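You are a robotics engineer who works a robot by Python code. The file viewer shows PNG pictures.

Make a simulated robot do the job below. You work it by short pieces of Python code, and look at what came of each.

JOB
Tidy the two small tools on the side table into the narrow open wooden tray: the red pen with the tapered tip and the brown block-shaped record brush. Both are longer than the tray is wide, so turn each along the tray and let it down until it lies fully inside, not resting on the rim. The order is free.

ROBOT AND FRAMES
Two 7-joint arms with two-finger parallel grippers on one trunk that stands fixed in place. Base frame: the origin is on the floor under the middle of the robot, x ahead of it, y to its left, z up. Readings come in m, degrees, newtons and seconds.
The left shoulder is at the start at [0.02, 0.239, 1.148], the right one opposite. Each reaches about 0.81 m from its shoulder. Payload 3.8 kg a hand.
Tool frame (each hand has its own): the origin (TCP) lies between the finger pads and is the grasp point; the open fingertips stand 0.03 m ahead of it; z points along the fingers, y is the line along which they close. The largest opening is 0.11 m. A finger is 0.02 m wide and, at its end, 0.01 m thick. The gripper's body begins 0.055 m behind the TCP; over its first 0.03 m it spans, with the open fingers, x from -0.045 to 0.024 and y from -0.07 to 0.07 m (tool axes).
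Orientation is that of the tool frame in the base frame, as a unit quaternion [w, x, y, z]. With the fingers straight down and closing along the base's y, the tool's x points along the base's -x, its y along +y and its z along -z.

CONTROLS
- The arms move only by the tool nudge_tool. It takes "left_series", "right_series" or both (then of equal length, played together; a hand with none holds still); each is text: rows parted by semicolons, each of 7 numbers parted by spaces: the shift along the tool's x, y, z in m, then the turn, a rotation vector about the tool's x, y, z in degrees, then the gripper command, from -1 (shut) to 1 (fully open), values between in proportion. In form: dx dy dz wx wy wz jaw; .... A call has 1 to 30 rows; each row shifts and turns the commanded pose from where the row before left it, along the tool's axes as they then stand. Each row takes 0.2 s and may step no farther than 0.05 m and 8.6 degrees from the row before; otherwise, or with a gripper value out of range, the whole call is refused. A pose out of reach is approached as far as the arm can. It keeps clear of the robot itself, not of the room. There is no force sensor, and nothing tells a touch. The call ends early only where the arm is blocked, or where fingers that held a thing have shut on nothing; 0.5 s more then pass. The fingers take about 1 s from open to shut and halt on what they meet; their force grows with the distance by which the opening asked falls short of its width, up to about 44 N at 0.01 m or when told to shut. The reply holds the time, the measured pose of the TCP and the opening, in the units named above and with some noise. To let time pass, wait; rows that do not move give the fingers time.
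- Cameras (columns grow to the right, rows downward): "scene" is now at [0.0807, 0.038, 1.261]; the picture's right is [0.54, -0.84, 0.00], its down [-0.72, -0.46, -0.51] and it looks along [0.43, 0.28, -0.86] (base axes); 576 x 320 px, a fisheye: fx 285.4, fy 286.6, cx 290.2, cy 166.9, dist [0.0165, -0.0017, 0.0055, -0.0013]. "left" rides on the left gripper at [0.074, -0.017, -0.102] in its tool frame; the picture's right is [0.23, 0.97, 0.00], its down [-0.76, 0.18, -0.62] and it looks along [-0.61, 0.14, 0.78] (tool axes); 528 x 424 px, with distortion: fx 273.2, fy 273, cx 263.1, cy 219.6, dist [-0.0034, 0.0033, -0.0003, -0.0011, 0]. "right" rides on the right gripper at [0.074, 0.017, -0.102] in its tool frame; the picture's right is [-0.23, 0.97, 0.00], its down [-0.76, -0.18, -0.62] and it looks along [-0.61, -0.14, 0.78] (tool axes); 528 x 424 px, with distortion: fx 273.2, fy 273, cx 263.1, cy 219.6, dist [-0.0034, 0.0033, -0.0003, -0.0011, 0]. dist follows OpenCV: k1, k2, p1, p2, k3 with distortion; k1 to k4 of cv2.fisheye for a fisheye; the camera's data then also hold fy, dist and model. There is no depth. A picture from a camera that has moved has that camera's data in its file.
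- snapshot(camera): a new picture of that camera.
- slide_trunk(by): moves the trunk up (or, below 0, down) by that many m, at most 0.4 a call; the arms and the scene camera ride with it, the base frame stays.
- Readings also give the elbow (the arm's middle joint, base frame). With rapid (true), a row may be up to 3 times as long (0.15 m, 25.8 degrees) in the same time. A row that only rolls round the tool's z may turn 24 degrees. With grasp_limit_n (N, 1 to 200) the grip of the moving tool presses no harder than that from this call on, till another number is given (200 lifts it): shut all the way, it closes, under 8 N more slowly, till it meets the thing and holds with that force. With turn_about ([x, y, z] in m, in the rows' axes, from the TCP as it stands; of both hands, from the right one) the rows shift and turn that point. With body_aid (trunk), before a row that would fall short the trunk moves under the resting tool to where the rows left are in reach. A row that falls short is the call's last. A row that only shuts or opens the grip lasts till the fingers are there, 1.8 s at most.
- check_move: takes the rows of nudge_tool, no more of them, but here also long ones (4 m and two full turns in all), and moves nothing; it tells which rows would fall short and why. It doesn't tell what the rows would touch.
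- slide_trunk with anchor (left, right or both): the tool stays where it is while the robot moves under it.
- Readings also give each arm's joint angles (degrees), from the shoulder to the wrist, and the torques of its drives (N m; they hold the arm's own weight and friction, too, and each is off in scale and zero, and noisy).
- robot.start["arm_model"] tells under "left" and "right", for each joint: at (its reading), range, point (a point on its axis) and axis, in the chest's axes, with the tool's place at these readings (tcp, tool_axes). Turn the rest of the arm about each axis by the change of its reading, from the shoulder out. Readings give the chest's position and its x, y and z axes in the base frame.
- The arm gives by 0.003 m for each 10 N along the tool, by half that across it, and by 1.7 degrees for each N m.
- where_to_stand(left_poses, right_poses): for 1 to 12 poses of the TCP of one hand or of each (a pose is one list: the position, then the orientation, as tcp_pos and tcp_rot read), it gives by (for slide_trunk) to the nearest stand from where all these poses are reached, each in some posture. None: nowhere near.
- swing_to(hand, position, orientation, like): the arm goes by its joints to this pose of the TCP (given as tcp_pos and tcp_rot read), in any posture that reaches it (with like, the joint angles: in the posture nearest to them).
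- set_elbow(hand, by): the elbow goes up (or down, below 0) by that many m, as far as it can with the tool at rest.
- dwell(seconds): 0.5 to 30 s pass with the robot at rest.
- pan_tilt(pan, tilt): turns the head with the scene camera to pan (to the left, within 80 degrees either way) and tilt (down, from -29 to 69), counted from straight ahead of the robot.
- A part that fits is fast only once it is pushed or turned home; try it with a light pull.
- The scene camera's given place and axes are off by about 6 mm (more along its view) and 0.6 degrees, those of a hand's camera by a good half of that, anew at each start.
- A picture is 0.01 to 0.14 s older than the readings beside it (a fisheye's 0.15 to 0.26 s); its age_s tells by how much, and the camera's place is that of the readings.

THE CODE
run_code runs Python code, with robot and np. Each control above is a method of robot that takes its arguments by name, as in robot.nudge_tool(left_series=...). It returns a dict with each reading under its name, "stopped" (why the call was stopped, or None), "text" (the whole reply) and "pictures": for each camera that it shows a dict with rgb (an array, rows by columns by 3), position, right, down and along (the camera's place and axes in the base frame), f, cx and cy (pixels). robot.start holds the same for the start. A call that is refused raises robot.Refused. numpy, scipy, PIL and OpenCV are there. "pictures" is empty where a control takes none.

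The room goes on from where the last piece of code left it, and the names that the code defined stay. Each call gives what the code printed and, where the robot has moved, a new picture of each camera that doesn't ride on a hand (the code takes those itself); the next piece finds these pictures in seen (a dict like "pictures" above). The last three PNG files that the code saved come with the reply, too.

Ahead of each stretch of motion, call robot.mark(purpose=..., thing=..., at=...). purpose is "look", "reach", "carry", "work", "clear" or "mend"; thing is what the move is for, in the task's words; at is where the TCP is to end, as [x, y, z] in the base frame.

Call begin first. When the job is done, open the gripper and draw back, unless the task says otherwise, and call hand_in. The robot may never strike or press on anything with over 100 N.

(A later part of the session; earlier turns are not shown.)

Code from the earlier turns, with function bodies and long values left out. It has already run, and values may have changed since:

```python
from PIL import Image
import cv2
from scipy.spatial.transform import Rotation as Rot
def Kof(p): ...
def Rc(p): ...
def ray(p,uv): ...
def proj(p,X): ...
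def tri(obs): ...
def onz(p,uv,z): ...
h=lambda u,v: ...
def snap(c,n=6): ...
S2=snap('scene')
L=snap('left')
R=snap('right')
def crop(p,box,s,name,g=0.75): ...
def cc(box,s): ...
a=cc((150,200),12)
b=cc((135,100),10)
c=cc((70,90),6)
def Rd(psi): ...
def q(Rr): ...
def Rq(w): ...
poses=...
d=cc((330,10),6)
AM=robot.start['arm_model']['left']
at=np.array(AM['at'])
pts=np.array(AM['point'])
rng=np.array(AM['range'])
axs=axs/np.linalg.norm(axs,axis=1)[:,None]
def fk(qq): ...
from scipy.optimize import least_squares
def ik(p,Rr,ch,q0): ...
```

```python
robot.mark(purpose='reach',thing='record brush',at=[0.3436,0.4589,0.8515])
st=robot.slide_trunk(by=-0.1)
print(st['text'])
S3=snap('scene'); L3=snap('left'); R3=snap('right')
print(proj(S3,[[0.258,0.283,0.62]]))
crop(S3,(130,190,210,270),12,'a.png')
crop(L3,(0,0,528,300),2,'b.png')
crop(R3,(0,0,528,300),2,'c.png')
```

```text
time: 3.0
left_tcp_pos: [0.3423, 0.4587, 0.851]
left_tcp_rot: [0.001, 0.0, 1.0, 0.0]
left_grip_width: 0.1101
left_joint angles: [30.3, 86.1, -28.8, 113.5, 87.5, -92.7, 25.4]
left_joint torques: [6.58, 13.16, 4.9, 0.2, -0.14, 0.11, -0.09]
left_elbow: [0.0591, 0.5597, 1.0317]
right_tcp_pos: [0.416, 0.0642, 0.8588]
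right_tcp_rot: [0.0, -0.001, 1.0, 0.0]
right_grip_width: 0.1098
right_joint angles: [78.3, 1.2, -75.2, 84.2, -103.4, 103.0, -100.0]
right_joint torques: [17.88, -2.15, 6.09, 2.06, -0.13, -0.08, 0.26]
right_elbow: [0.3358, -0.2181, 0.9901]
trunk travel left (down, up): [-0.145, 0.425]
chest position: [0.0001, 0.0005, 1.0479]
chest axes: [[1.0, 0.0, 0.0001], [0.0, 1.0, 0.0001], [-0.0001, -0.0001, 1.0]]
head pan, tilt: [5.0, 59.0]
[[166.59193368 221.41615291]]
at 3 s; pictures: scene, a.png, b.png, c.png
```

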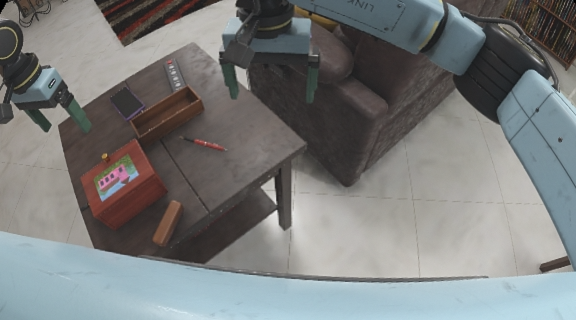

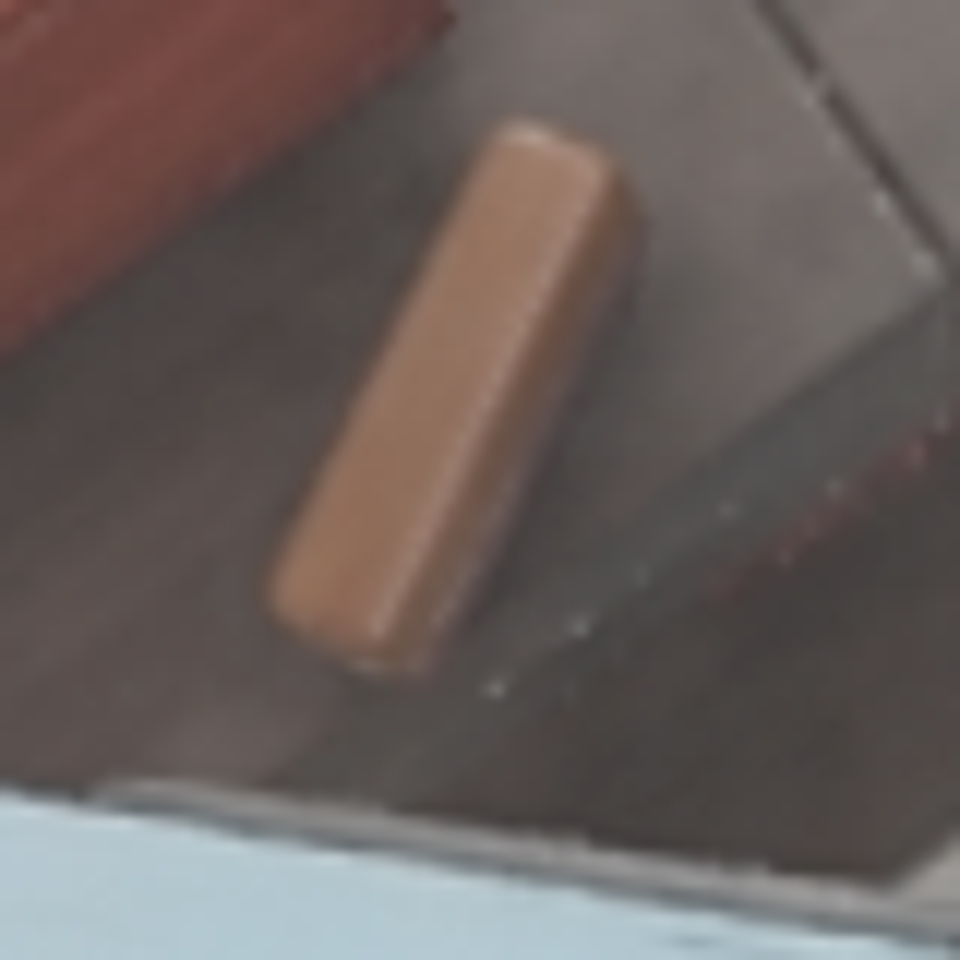

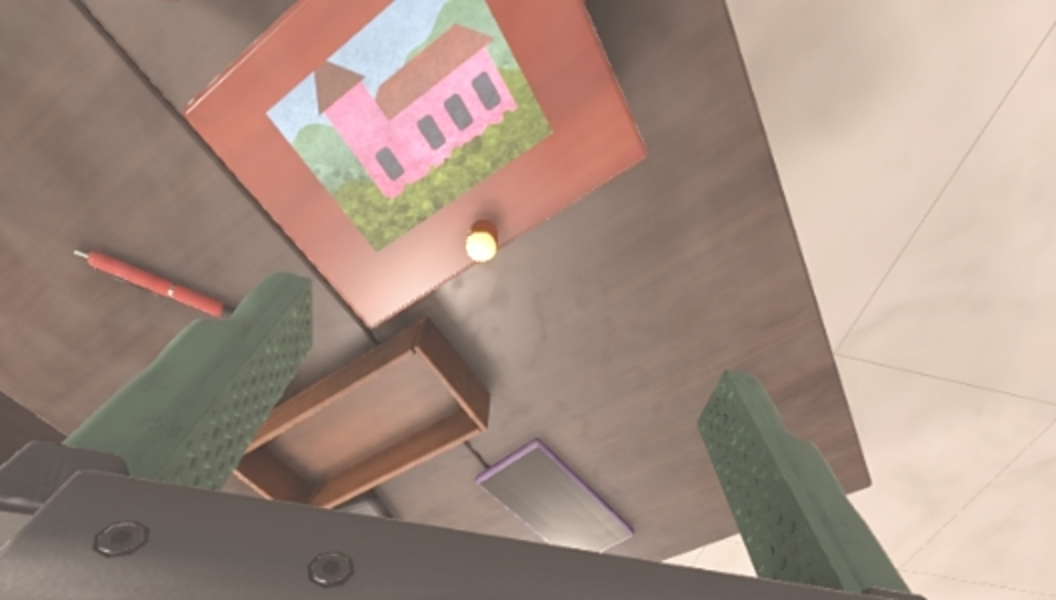

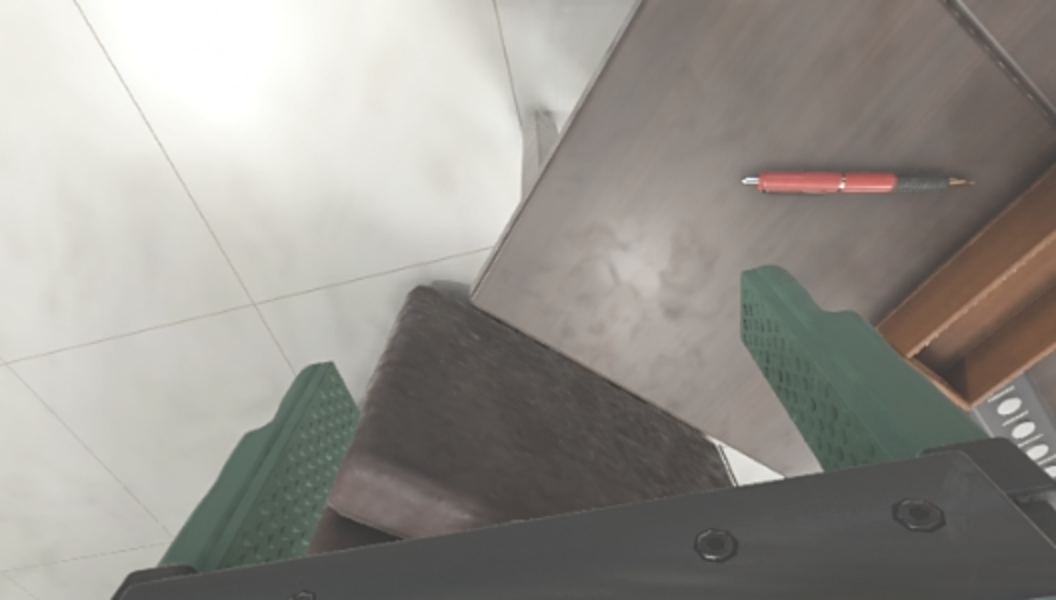

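```python
from PIL import ImageDraw
def ortho(p,cen,ang,z,w,hh,name,res=0.0002,g=0.75):
    u=np.array([np.cos(np.radians(ang)),np.sin(np.radians(ang)),0]);v=np.array([-u[1],u[0],0])
    xs=np.arange(-w/2,w/2,res);ys=np.arange(hh/2,-hh/2,-res)
    G=np.array([cen[0],cen[1],z])+xs[None,:,None]*u+ys[:,None,None]*v
    uv=proj(p,G.reshape(-1,3)).reshape(len(ys),len(xs),2).astype(np.float32)
    im=cv2.remap((255*(p['rgb']/255.)**g).astype(np.uint8),uv[...,0],uv[...,1],cv2.INTER_CUBIC)
    im=Image.fromarray(im);dr=ImageDraw.Draw(im)
    for i in range(-20,21):
        for j in range(-20,21):
            x=(i*.01+w/2)/res;y=(hh/2-j*.01)/res
            r_=3 if (i==0 or j==0) else 1
            dr.ellipse([x-r_,y-r_,x+r_,y+r_],fill=(0,255,255) if (i%5 or j%5) else (255,255,0))
    if name: im.save(name)
    return im
def stack(ims,name):
    o=Image.new('RGB',(max(i.width for i in ims),sum(i.height for i in ims)));y=0
    for i in ims:o.paste(i,(0,y));y+=i.height
    o.save(name)
stack([ortho(S3,(0.257,0.281),-13,0.623,0.16,0.08,None),ortho(S2,(0.257,0.281),-13,0.623,0.16,0.08,None)],'a.png')
stack([ortho(p_,(0.543,0.374),-44.7,0.646,0.22,0.10,None) for p_ in (L3,L)],'b.png')
stack([ortho(p_,(0.543,0.374),-44.7,0.646,0.22,0.10,None) for p_ in (S3,R)],'c.png')
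```

```text
at 3 s; pictures: a.png, b.png, c.png
```

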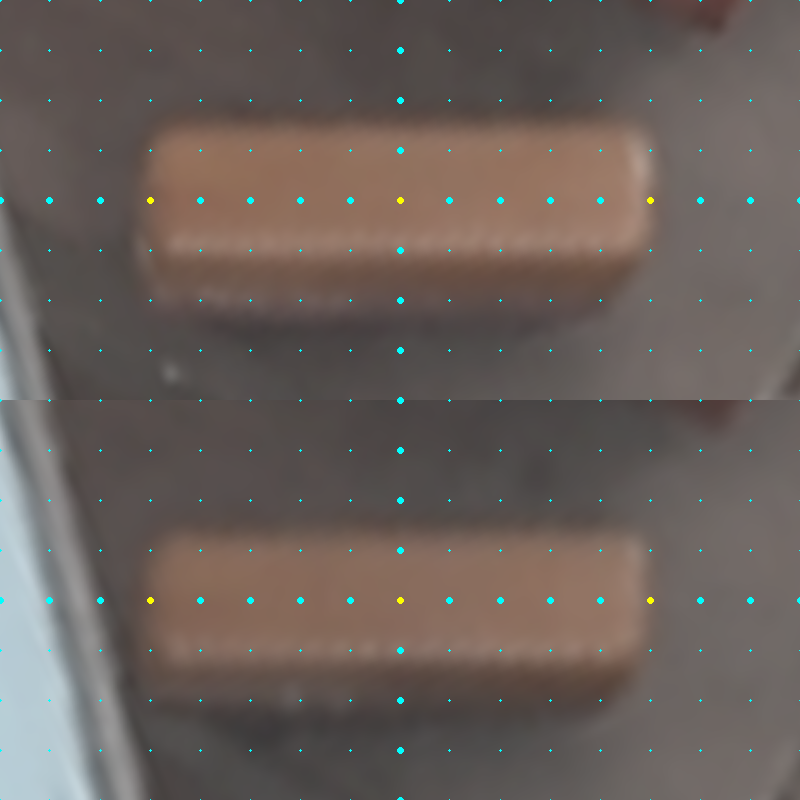

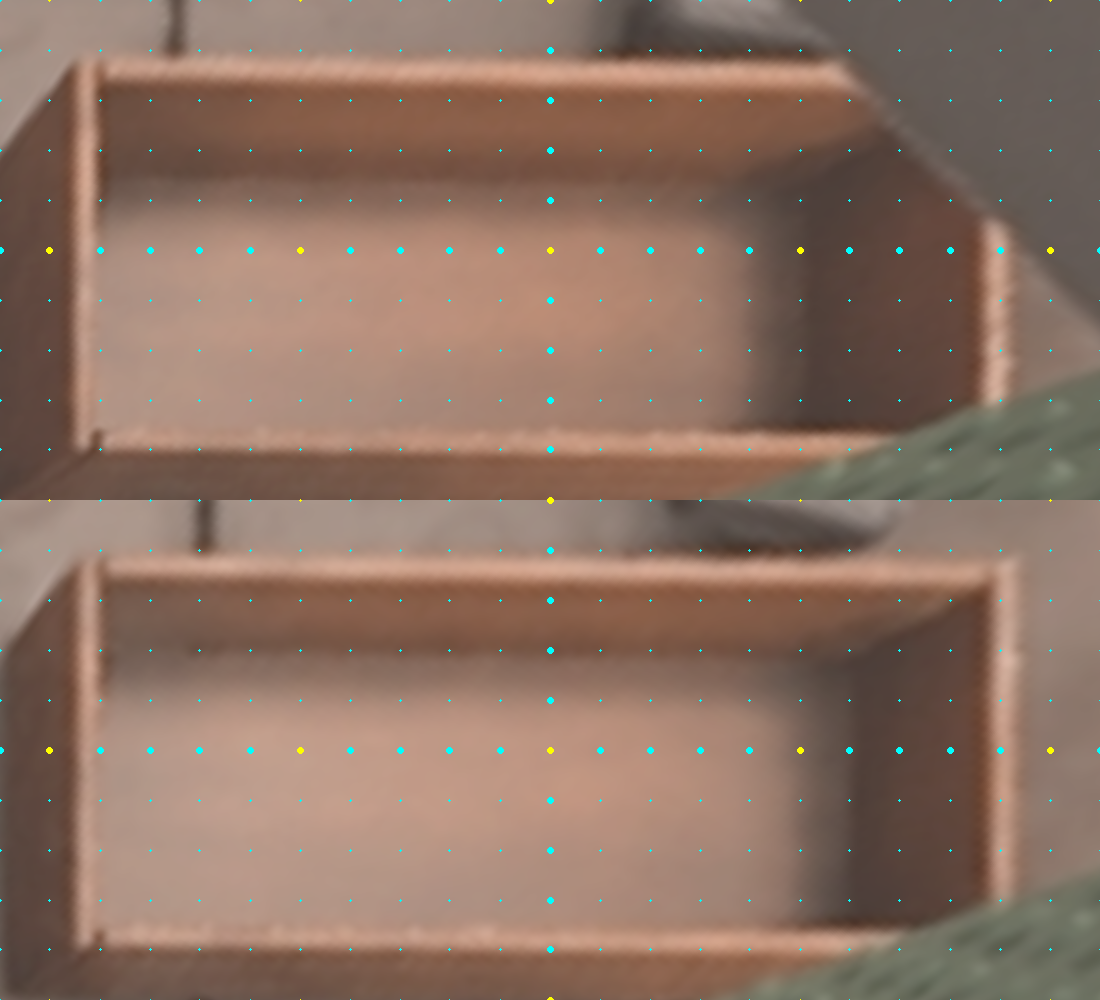

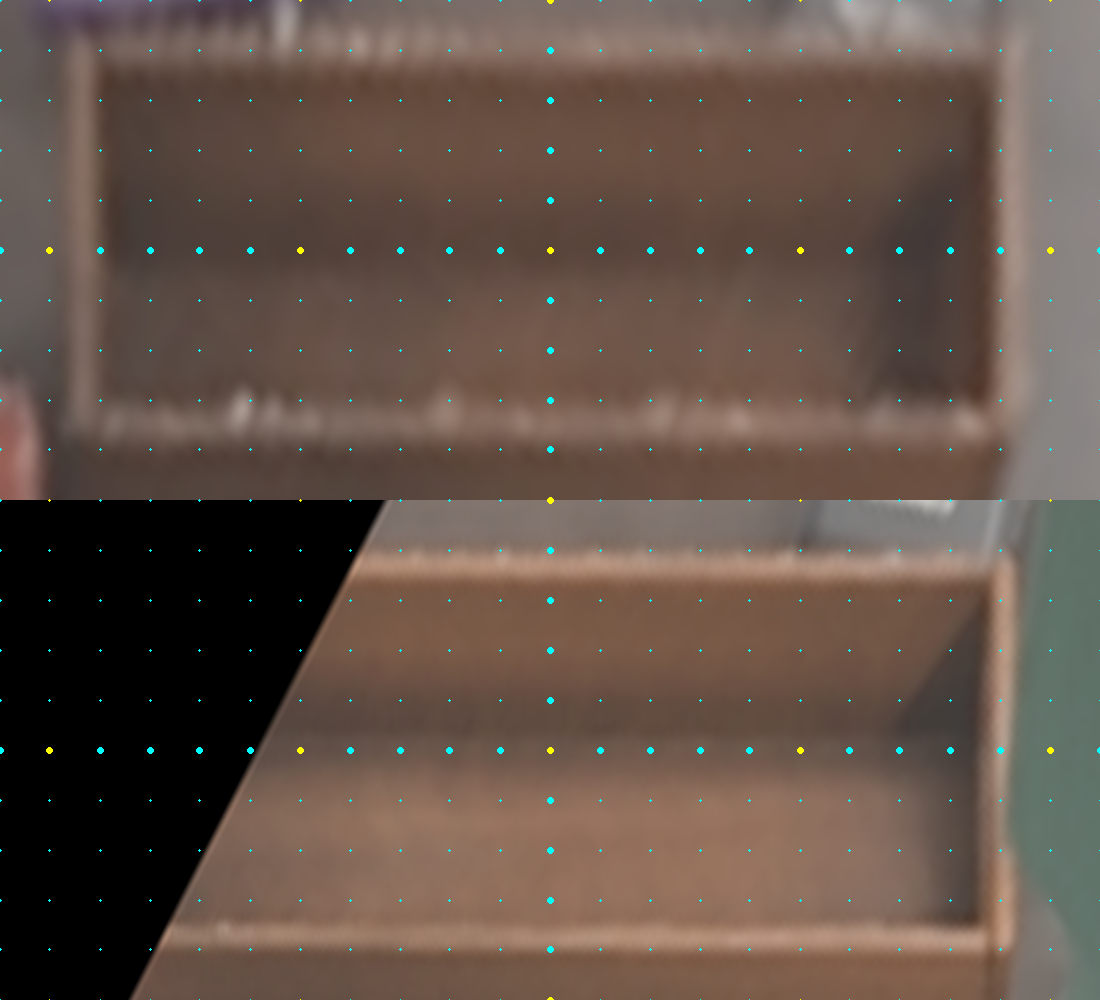

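```python
from scipy.interpolate import PchipInterpolator
def jaw(w): return float(np.clip(w/0.11*2-1,-1,1))
def cur():
    return np.array(st['left_tcp_pos']),Rq(st['left_tcp_rot'])
def ease(n,a=0.25):
    t=(np.arange(n)+.5)/n; v=np.minimum(1,np.minimum(t,1-t)/a); return np.cumsum(v)/v.sum()
def mkrows(ps,Rs,js):
    p0,R0=cur();out=[]
    for p_,R_,j in zip(ps,Rs,js):
        d_=R0.inv().apply(p_-p0);w=(R0.inv()*R_).as_rotvec(degrees=True)
        assert np.linalg.norm(d_)<=0.05 and np.linalg.norm(w)<=8.6,(d_,w)
        out.append(' '.join('%.5f'%x for x in [*d_,*w,j]));p0,R0=p_,R_
    return '; '.join(out)
def path(way,Rt,n,j0,j1=None,rot=(0,1),jr=(0,1),a=0.25):
    p0,R0=cur();W=np.vstack([p0]+[np.array(w,float) for w in way])
    s=np.r_[0,np.cumsum(np.linalg.norm(np.diff(W,axis=0),axis=1))];s/=s[-1]
    e=ease(n,a);ps=PchipInterpolator(s,W)(e)
    rv=(R0.inv()*Rt).as_rotvec()
    Rs=[R0*Rot.from_rotvec(rv*np.clip((x-rot[0])/(rot[1]-rot[0]),0,1)) for x in e]
    j1=j0 if j1 is None else j1
    js=[j0+(j1-j0)*np.clip((x-jr[0])/(jr[1]-jr[0]),0,1) for x in e]
    global lastps; lastps=ps
    return mkrows(ps,Rs,js)
rows=path([[0.43,0.325,0.775],[0.4715,0.258,0.695]],Rd(-103.4),17,1,jaw(0.04))
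print(lastps.round(3))
print(robot.check_move(left_series=rows)['text'])
stack([ortho(p_,(0.4715,0.258),76.6,0.606,0.18,0.05,None) for p_ in (L,L3,R,R3)],'a.png')
```

```text
[[0.344 0.456 0.85 ]
 [0.348 0.45  0.848]
 [0.356 0.439 0.844]
 [0.366 0.423 0.838]
 [0.378 0.405 0.829]
 [0.389 0.388 0.82 ]
 [0.4   0.371 0.809]
 [0.411 0.355 0.798]
 [0.421 0.339 0.786]
 [0.431 0.324 0.774]
 [0.44  0.309 0.761]
 [0.449 0.295 0.745]
 [0.457 0.282 0.729]
 [0.464 0.271 0.714]
 [0.468 0.264 0.704]
 [0.471 0.259 0.697]
 [0.472 0.258 0.695]]
every row is in reach
at 3 s; pictures: scene, a.png
```

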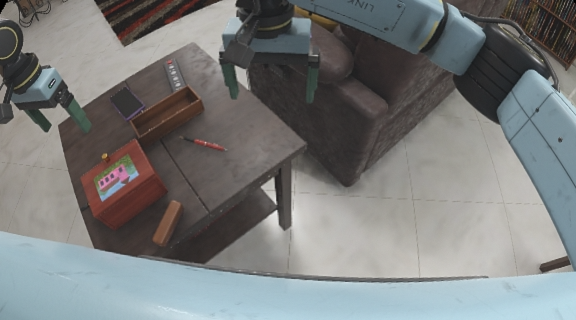

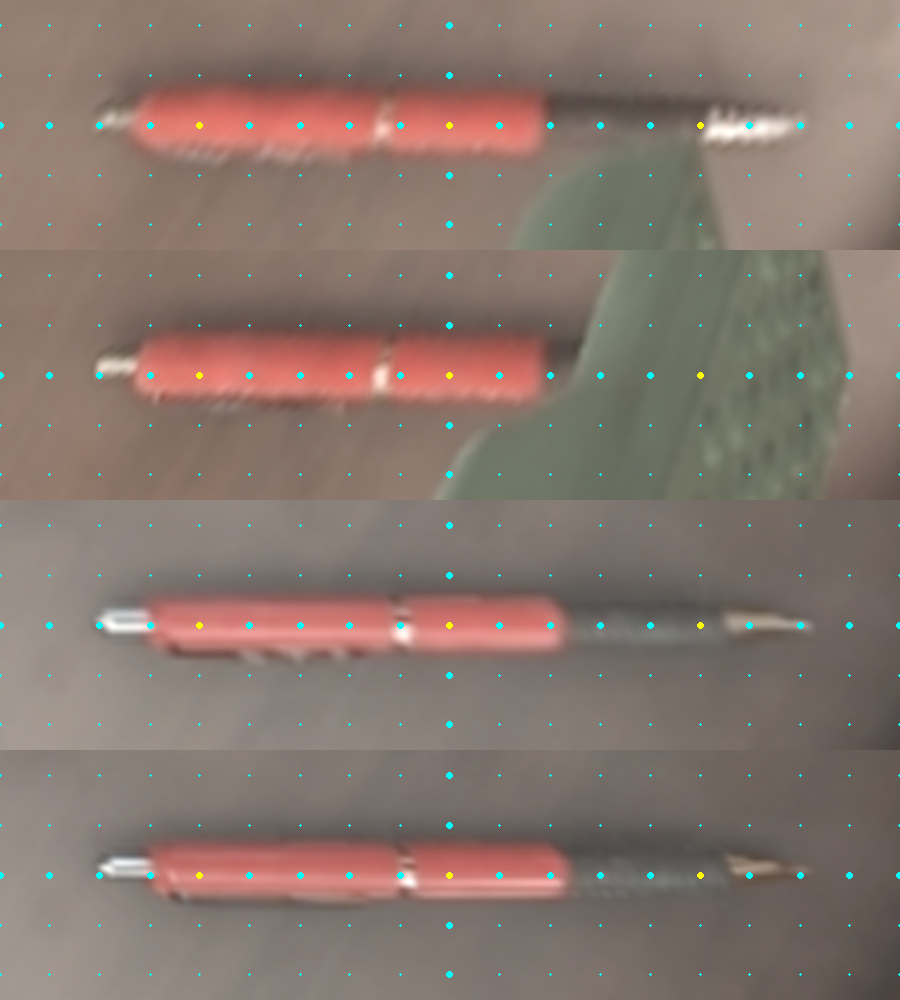

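```python
robot.mark(purpose='reach',thing='red pen',at=[0.471,0.258,0.632])
rows=path([[0.43,0.325,0.775],[0.471,0.258,0.68]],Rd(-103.6),17,1,jaw(0.04))
st=robot.nudge_tool(left_series=rows)
print(st['text'])
L4=snap('left');R4=snap('right');S4=snap('scene')
crop(L4,(0,0,528,424),2,'a.png');crop(R4,(264,0,528,212),4,'b.png')
ortho(L4,(0.4715,0.258),76.6,0.606,0.18,0.05,'c.png')
```

```text
time: 7.2
left_tcp_pos: [0.4687, 0.2572, 0.6789]
left_tcp_rot: [-0.001, 0.786, 0.618, -0.002]
left_grip_width: 0.0396
left_joint angles: [47.1, 39.9, -57.1, 88.8, 58.6, -91.3, -64.5]
left_joint torques: [14.15, 3.38, 4.37, 2.66, -0.03, -0.06, -0.12]
left_elbow: [0.2242, 0.4246, 0.879]
right_tcp_pos: [0.417, 0.0657, 0.8586]
right_tcp_rot: [0.0, -0.001, 1.0, 0.0]
right_grip_width: 0.1098
right_joint angles: [78.3, 1.2, -75.2, 84.2, -103.5, 102.9, -100.0]
right_joint torques: [17.82, -1.25, 6.77, 1.83, 0.13, -0.17, 0.4]
right_elbow: [0.3403, -0.2146, 0.9899]
left joints allow a turn about the tool's z of: [110.0, -300.0]
trunk travel left (down, up): [-0.145, 0.425]
chest position: [0.0002, 0.0006, 1.0478]
chest axes: [[1.0, 0.0, 0.0], [0.0, 1.0, 0.0], [0.0, 0.0, 1.0]]
head pan, tilt: [5.0, 59.0]
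at 7 s; pictures: scene, a.png, b.png, c.png
```

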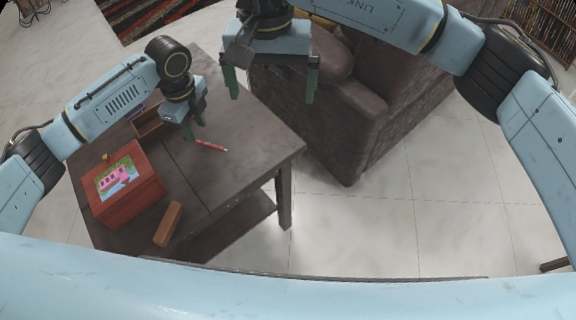

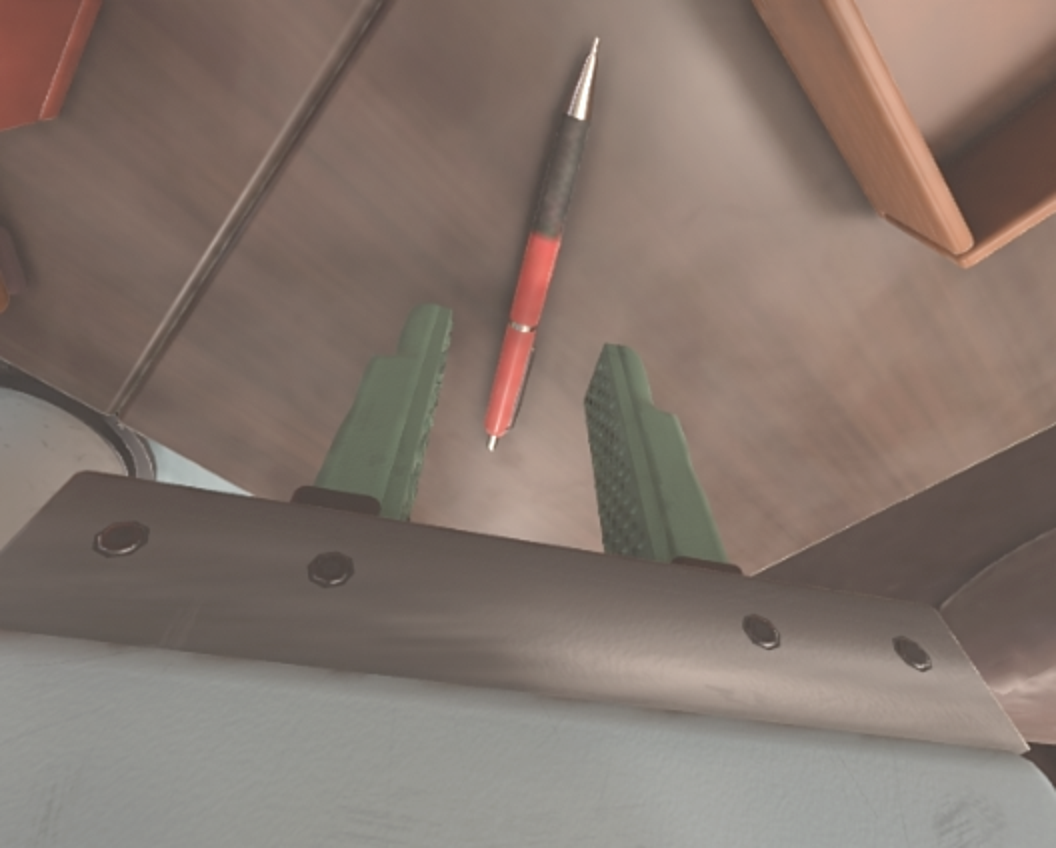

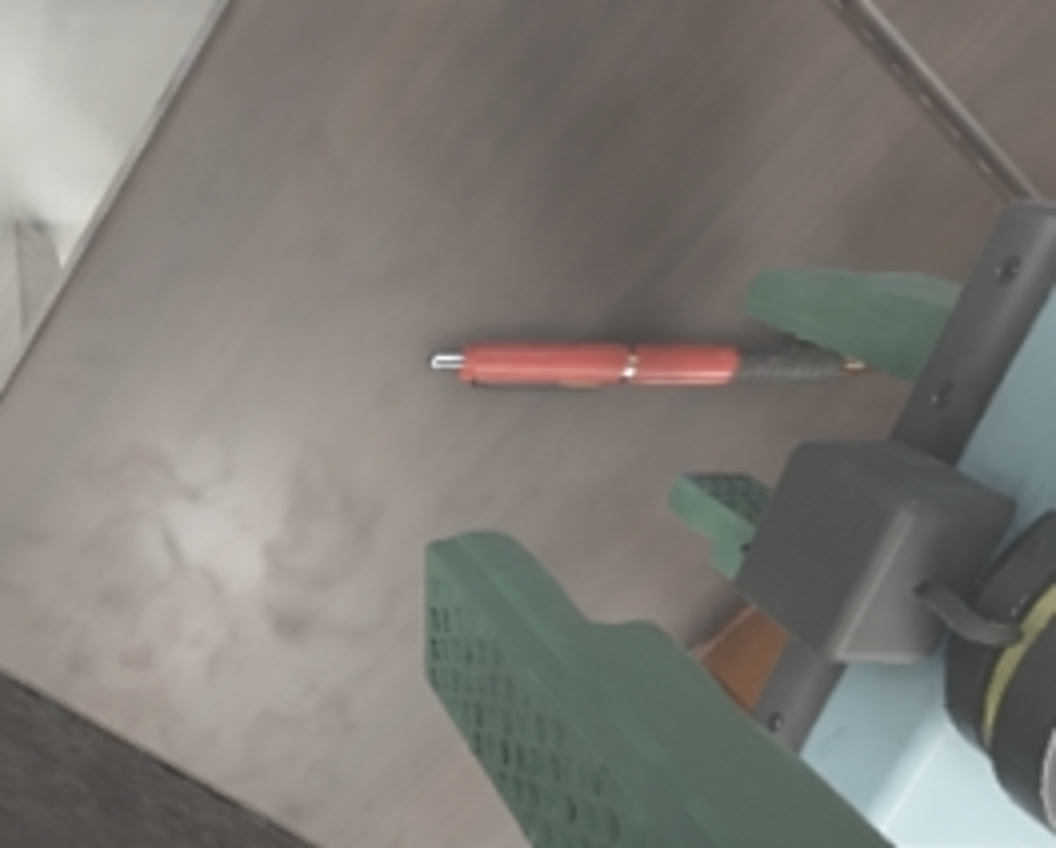

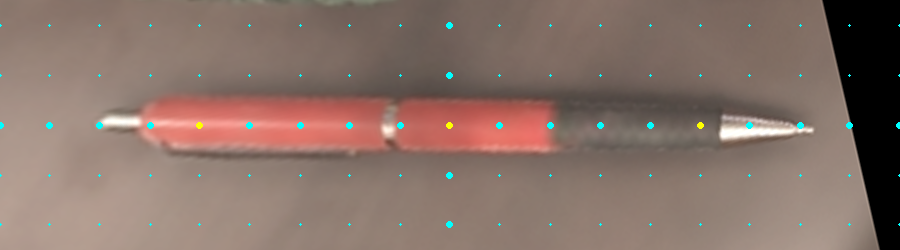

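```python
p0,R0=cur()
for x in (0.004,0.006,-0.004):
    print(x,(proj(L4,[p0+R0.apply([x,y,0.03]) for y in (-0.055,-0.0198,0.0198,0.055)])*2+.5).round(0).tolist())
e=cc((264,0),4)
print('button',tri([(L4,h(491,451)),(L,c(50,83))]),tri([(L4,h(491,451)),(R4,e(430,361))]),tri([(L4,h(491,451)),(L3,h(74,252))]))
print('tip',tri([(L4,h(597,37)),(L,c(594,320))]),tri([(L4,h(597,37)),(R,d(698,388))]))
print('ring',tri([(L4,h(522,327)),(R4,e(631,364))]),tri([(L4,h(522,327)),(L3,h(171,290))]))
print('tray rim',tri([(L4,h(966,268)),(R,d(524,836))]),'base',tri([(L4,h(880,213)),(R,d(464,773))]))
print('seam',tri([(L4,h(116,414)),(S3,cc((130,190),12)(945,285))]))
crop(L4,(190,130,350,230),7,'a.png')
crop(L3,(120,120,400,230),4,'b.png')
stack([ortho(p_,(0.543,0.374),-45,0.646,0.22,0.10,None) for p_ in (L4,L3)],'c.png')
```

```text
0.004 [[316.0, 308.0], [451.0, 336.0], [592.0, 365.0], [709.0, 389.0]]
0.006 [[316.0, 301.0], [452.0, 329.0], [594.0, 359.0], [712.0, 383.0]]
-0.004 [[316.0, 335.0], [447.0, 361.0], [584.0, 388.0], [697.0, 411.0]]
button (array([0.4548, 0.1888, 0.6052]), [0.0, 0.0]) (array([0.4537, 0.1905, 0.6064]), [0.0013, 0.0013]) (array([0.4547, 0.1886, 0.6047]), [0.0001, 0.0001])
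tip (array([0.489 , 0.3278, 0.6044]), [0.0007, 0.0007]) (array([0.4888, 0.3286, 0.606 ]), [0.0004, 0.0004])
ring (array([0.4674, 0.2485, 0.609 ]), [0.0014, 0.0014]) (array([0.4685, 0.2442, 0.6029]), [0.0005, 0.0005])
tray rim (array([0.582 , 0.2817, 0.6446]), [0.0007, 0.0007]) base (array([0.5817, 0.2829, 0.6018]), [0.0003, 0.0003])
seam (array([0.2972, 0.2021, 0.5952]), [0.0003, 0.0003])
at 7 s; pictures: a.png, b.png, c.png
```

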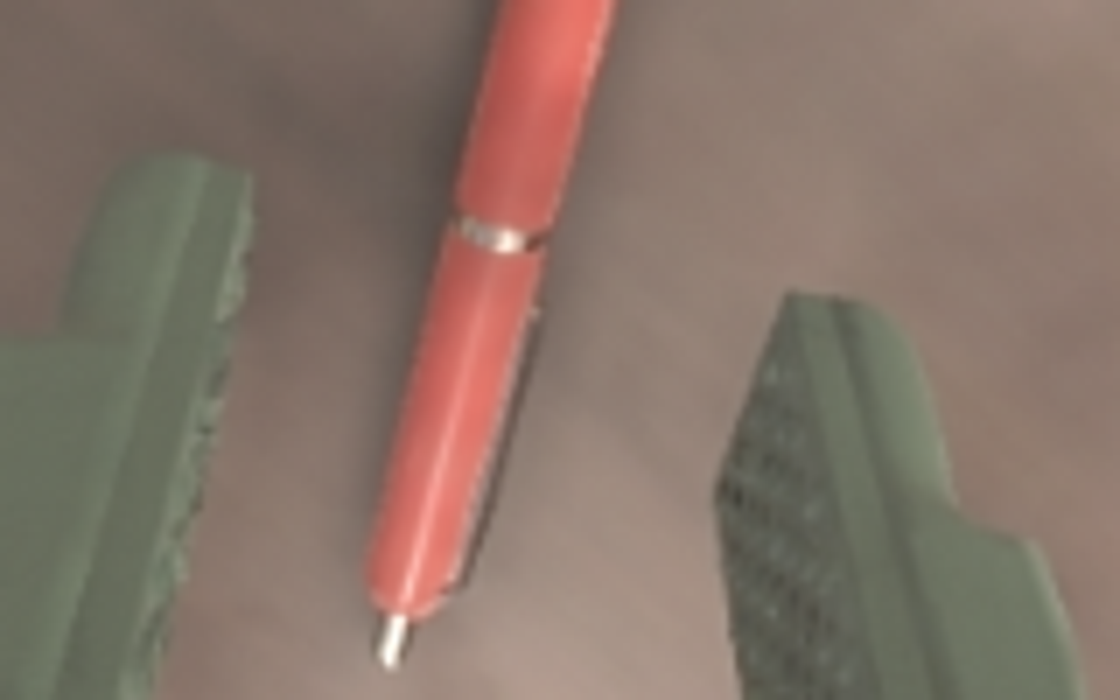

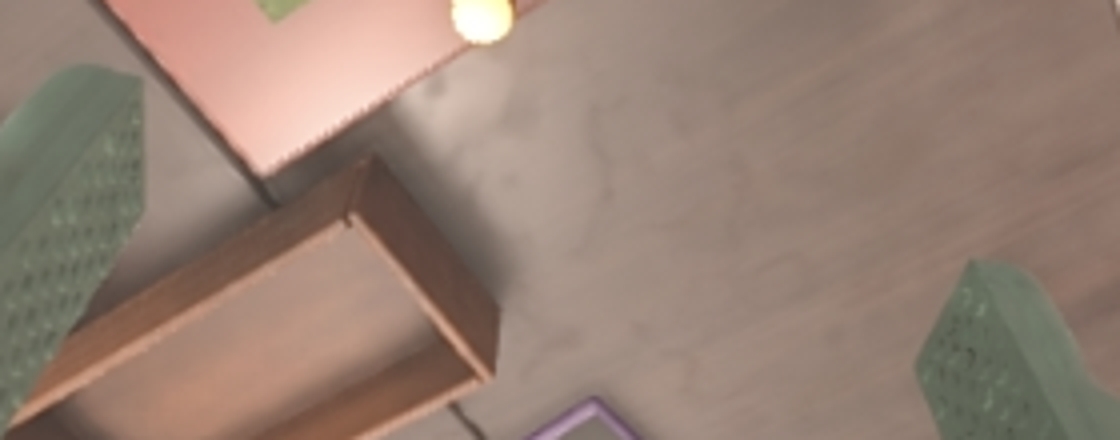

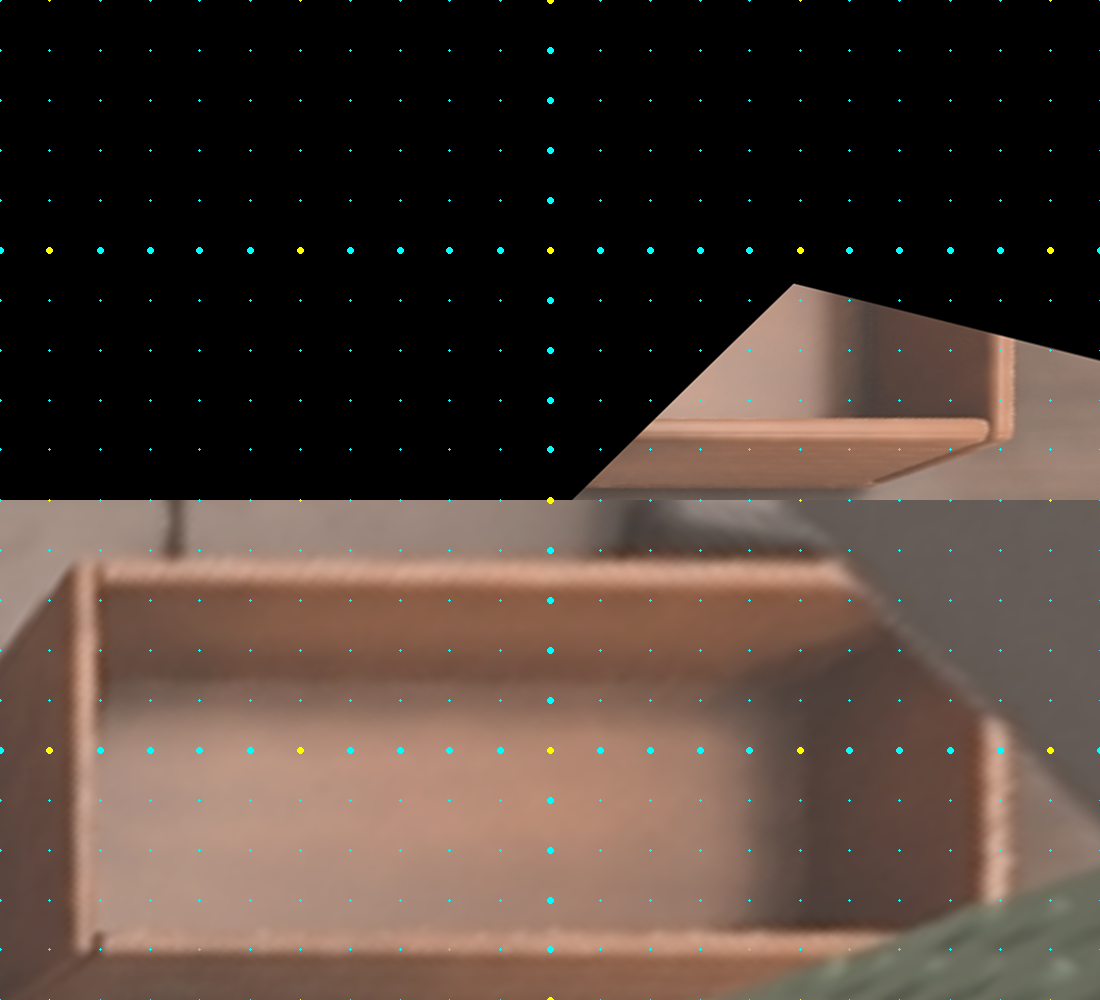

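```python
LT=dict(L4); LT['position']=R0.inv().apply(L4['position']-p0)
for k in ['right','down','along']: LT[k]=R0.inv().apply(L4[k])
print(LT['position'])
def ony(uv,y):
    o,d_=ray(LT,uv); return (o+d_*(y-o[1])/d_[1]).round(4)
def onx(uv,x):
    o,d_=ray(LT,uv); return (o+d_*(x-o[0])/d_[0]).round(4)
f4=cc((190,130),7);f3=cc((120,120),4)
print(ony(f4(790,292),.0198),ony(f4(715,490),.0198),ony(f3(972,260),.055),ony(f3(915,368),.055),ony(f3(143,78),-.055),ony(f3(146,205),-.055))
def sh(y): 
    p=dict(LT);p['position']=LT['position']-[0,y,0];return p
print('near corner',tri([(sh(.0198),f4(790,292)),(sh(-.0198),f4(250,172)),(sh(.055),f3(972,260)),(sh(-.055),f3(143,78))]))
print('far corner',tri([(sh(.0198),f4(715,490)),(sh(.055),f3(915,368)),(sh(-.055),f3(146,205))]))
print('outer',[onx(u,0.011) for u in [f4(250,172),f4(100,200),f4(62,335),h(371,358),h(315,485),f4(790,292),f4(905,360),f4(955,510),f4(1035,545),h(724,562)]])
```

```text
[ 0.07655532 -0.01616577 -0.10208174]
[0.0138 0.0198 0.025 ] [-0.0052  0.0198  0.0259] [0.0127 0.055  0.0266] [-0.0062  0.055   0.0264] [ 0.0137 -0.055   0.0262] [-0.0043 -0.055   0.0268]
near corner (array([ 0.0135, -0.0003,  0.0259]), [0.0006, 0.0007, 0.0005, 0.0005])
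far corner (array([-0.0053, -0.    ,  0.0265]), [0.0003, 0.0008, 0.001])
outer [array([ 0.011 , -0.021 ,  0.0316]), array([ 0.011 , -0.0307,  0.0224]), array([ 0.011 , -0.03  ,  0.0038]), array([ 0.011 , -0.035 ,  0.0006]), array([ 0.011 , -0.0351, -0.039 ]), array([0.011 , 0.0214, 0.0307]), array([0.011 , 0.0297, 0.0235]), array([0.011 , 0.0299, 0.0039]), array([0.011 , 0.0352, 0.0015]), array([ 0.011 ,  0.0342, -0.0418])]
at 7 s; pictures: none, as the robot has not moved
```

```python
def fresh():
    global st
    r=robot.snapshot(camera='left')
    if 'left_tcp_pos' in r: st=r
    return r
r=fresh();print(r['text'])
p0,R0=cur()
LT=dict(L4); LT['position']=R0.inv().apply(L4['position']-p0)
for k in ['right','down','along']: LT[k]=R0.inv().apply(L4[k])
print(LT['position'])
print('near corner',tri([(sh(.0198),f4(790,292)),(sh(-.0198),f4(250,172)),(sh(.055),f3(972,260)),(sh(-.055),f3(143,78))]))
print('far corner',tri([(sh(.0198),f4(715,490)),(sh(.055),f3(915,368)),(sh(-.055),f3(146,205))]))
def overlay(p,box,s,sets,name):
    im=Image.fromarray((255*(p['rgb']/255.)**.75).astype(np.uint8)).crop(box); im=im.resize((im.width*s,im.height*s),Image.BICUBIC);dr=ImageDraw.Draw(im)
    for X,col in sets:
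        for u in (proj(p,X)-box[:2]+.5)*s-.5: dr.ellipse([u[0]-3,u[1]-3,u[0]+3,u[1]+3],fill=col)
    im.save(name)
F=lambda z:[p0+R0.apply([x,y,z]) for x in (-.0095,.0095) for y in (-.0198,.0198)]
pen=[[0.4548,0.1888,0.605],[0.489,0.3278,0.605]]
overlay(R4,(360,55,490,155),8,[(F(.026),'cyan'),(F(.03),'yellow'),(pen,'blue')],'a.png')
overlay(S4,(170,105,240,165),14,[(F(.026),'cyan'),(F(.03),'yellow'),(pen,'blue')],'b.png')
```

```text
taken
[ 0.07655532 -0.01616577 -0.10208174]
near corner (array([ 0.0135, -0.0003,  0.0259]), [0.0006, 0.0007, 0.0005, 0.0005])
far corner (array([-0.0053, -0.    ,  0.0265]), [0.0003, 0.0008, 0.001])
at 7 s; pictures: a.png, b.png
```

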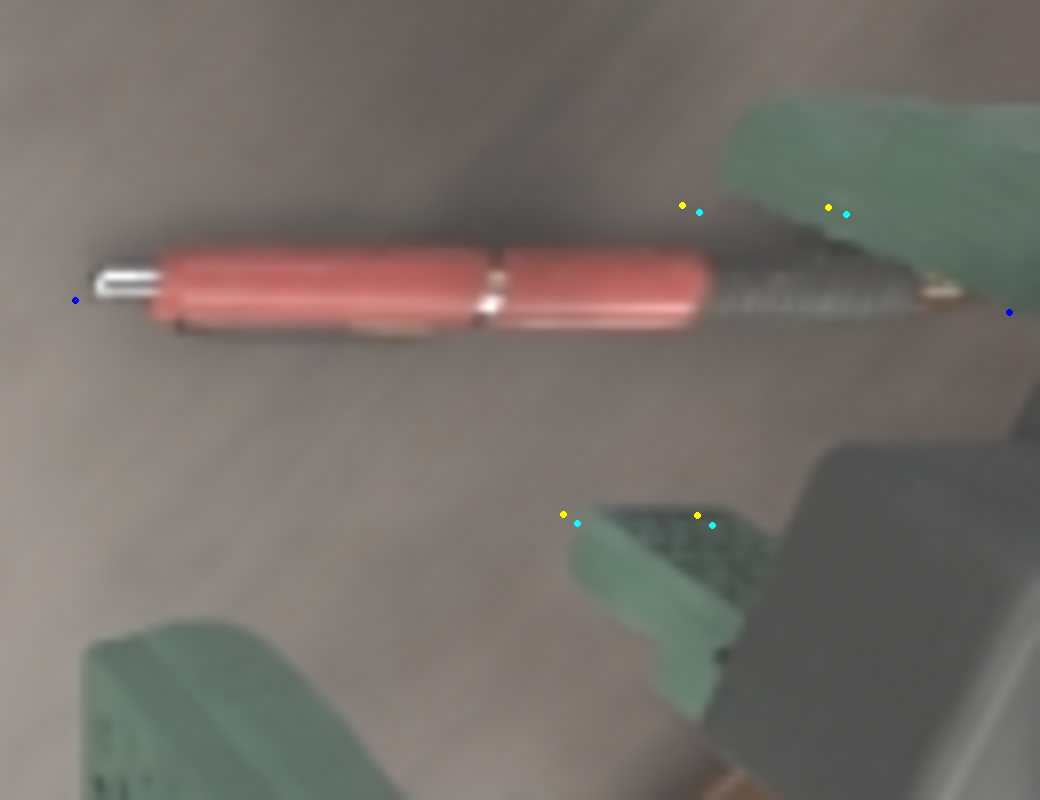

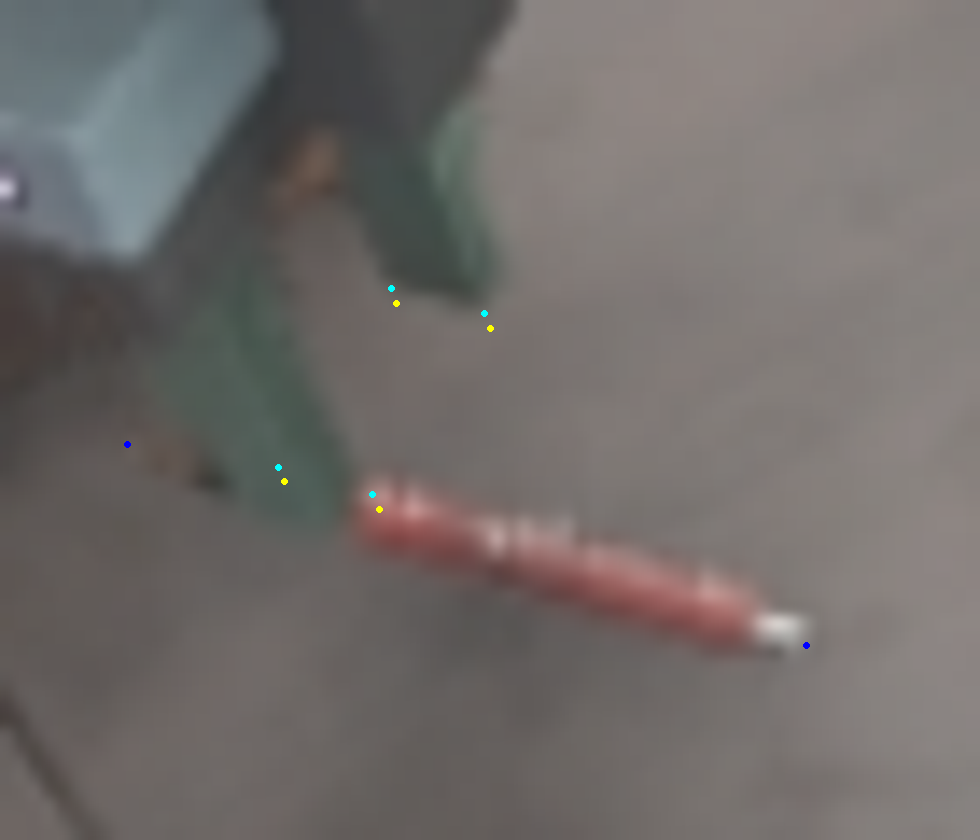

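```python
robot.mark(purpose='reach',thing='red pen',at=[0.471,0.256,0.6285])
rows=path([[0.471,0.256,0.6285]],Rd(-103.8),5,jaw(0.04),jaw(0.03),a=0.4)
st=robot.nudge_tool(left_series=rows)
def show(): print({k:st[k] for k in ['stopped','time','left_tcp_pos','left_tcp_rot','left_grip_width','left_joint angles','left_joint torques','chest position']})
show()
L5=snap('left');R5=snap('right')
crop(L5,(130,0,400,300),3,'a.png');crop(R5,(360,55,490,155),8,'b.png')
print(L5['position'])
ortho(L5,(0.4715,0.258),76.6,0.605,0.18,0.05,'c.png')
```

```text
{'stopped': None, 'time': 8.4, 'left_tcp_pos': [0.4721, 0.2549, 0.6295], 'left_tcp_rot': [0.0, 0.786, 0.619, 0.0], 'left_grip_width': 0.0306, 'left_joint angles': [44.2, 37.1, -58.8, 82.2, 55.4, -85.0, -67.0], 'left_joint torques': [12.16, 3.16, 3.42, 1.93, -0.22, 0.35, -0.08], 'chest position': [0.0002, 0.0005, 1.0479]}
[0.47281667 0.3325     0.73056667]
at 8 s; pictures: scene, a.png, b.png, c.png
```

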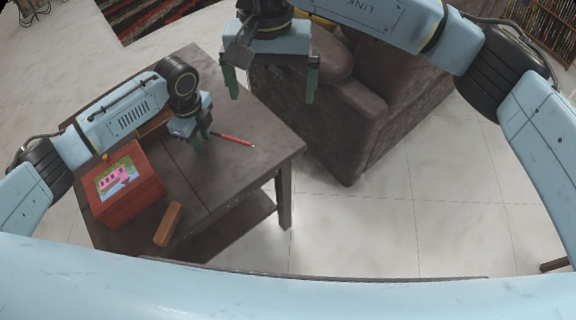

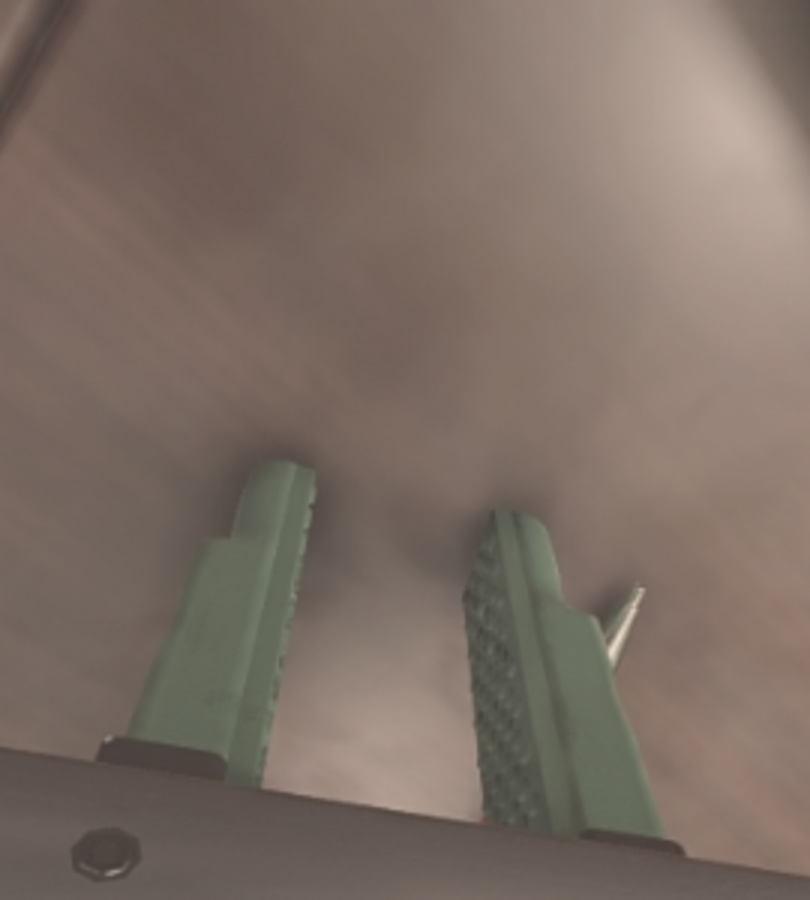

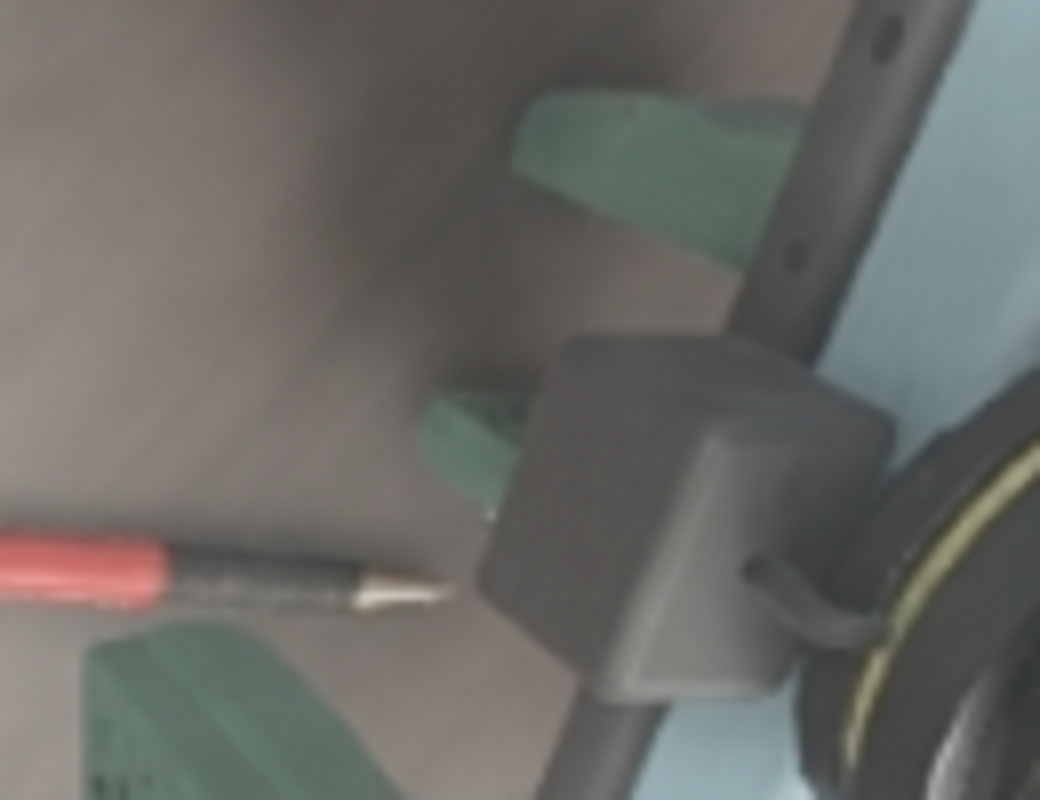

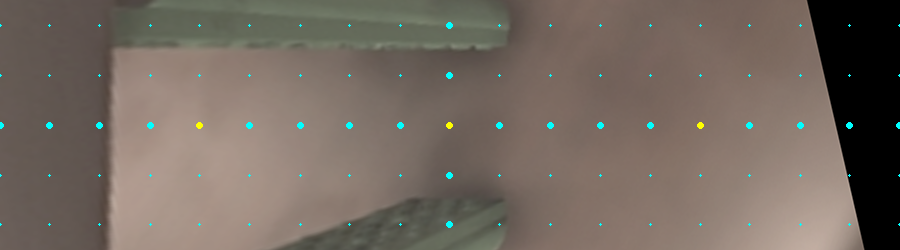

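```python
S5=snap('scene');R5b=snap('right');L5b=snap('left')
print(np.abs(R5b['rgb'].astype(int)-R5['rgb']).max())
crop(R5b,(264,40,528,220),4,'a.png');crop(S5,(50,30,330,270),4,'b.png')
print(onz(L5b,cc((130,0),3)(642,587),0.605))
stack([ortho(p_,(0.492,0.168),76,0.605,0.18,0.07,None) for p_ in (R5,R5b,S5)],'c.png')
```

```text
7
[0.5169 0.2488 0.605 ]
at 8 s; pictures: a.png, b.png, c.png
```

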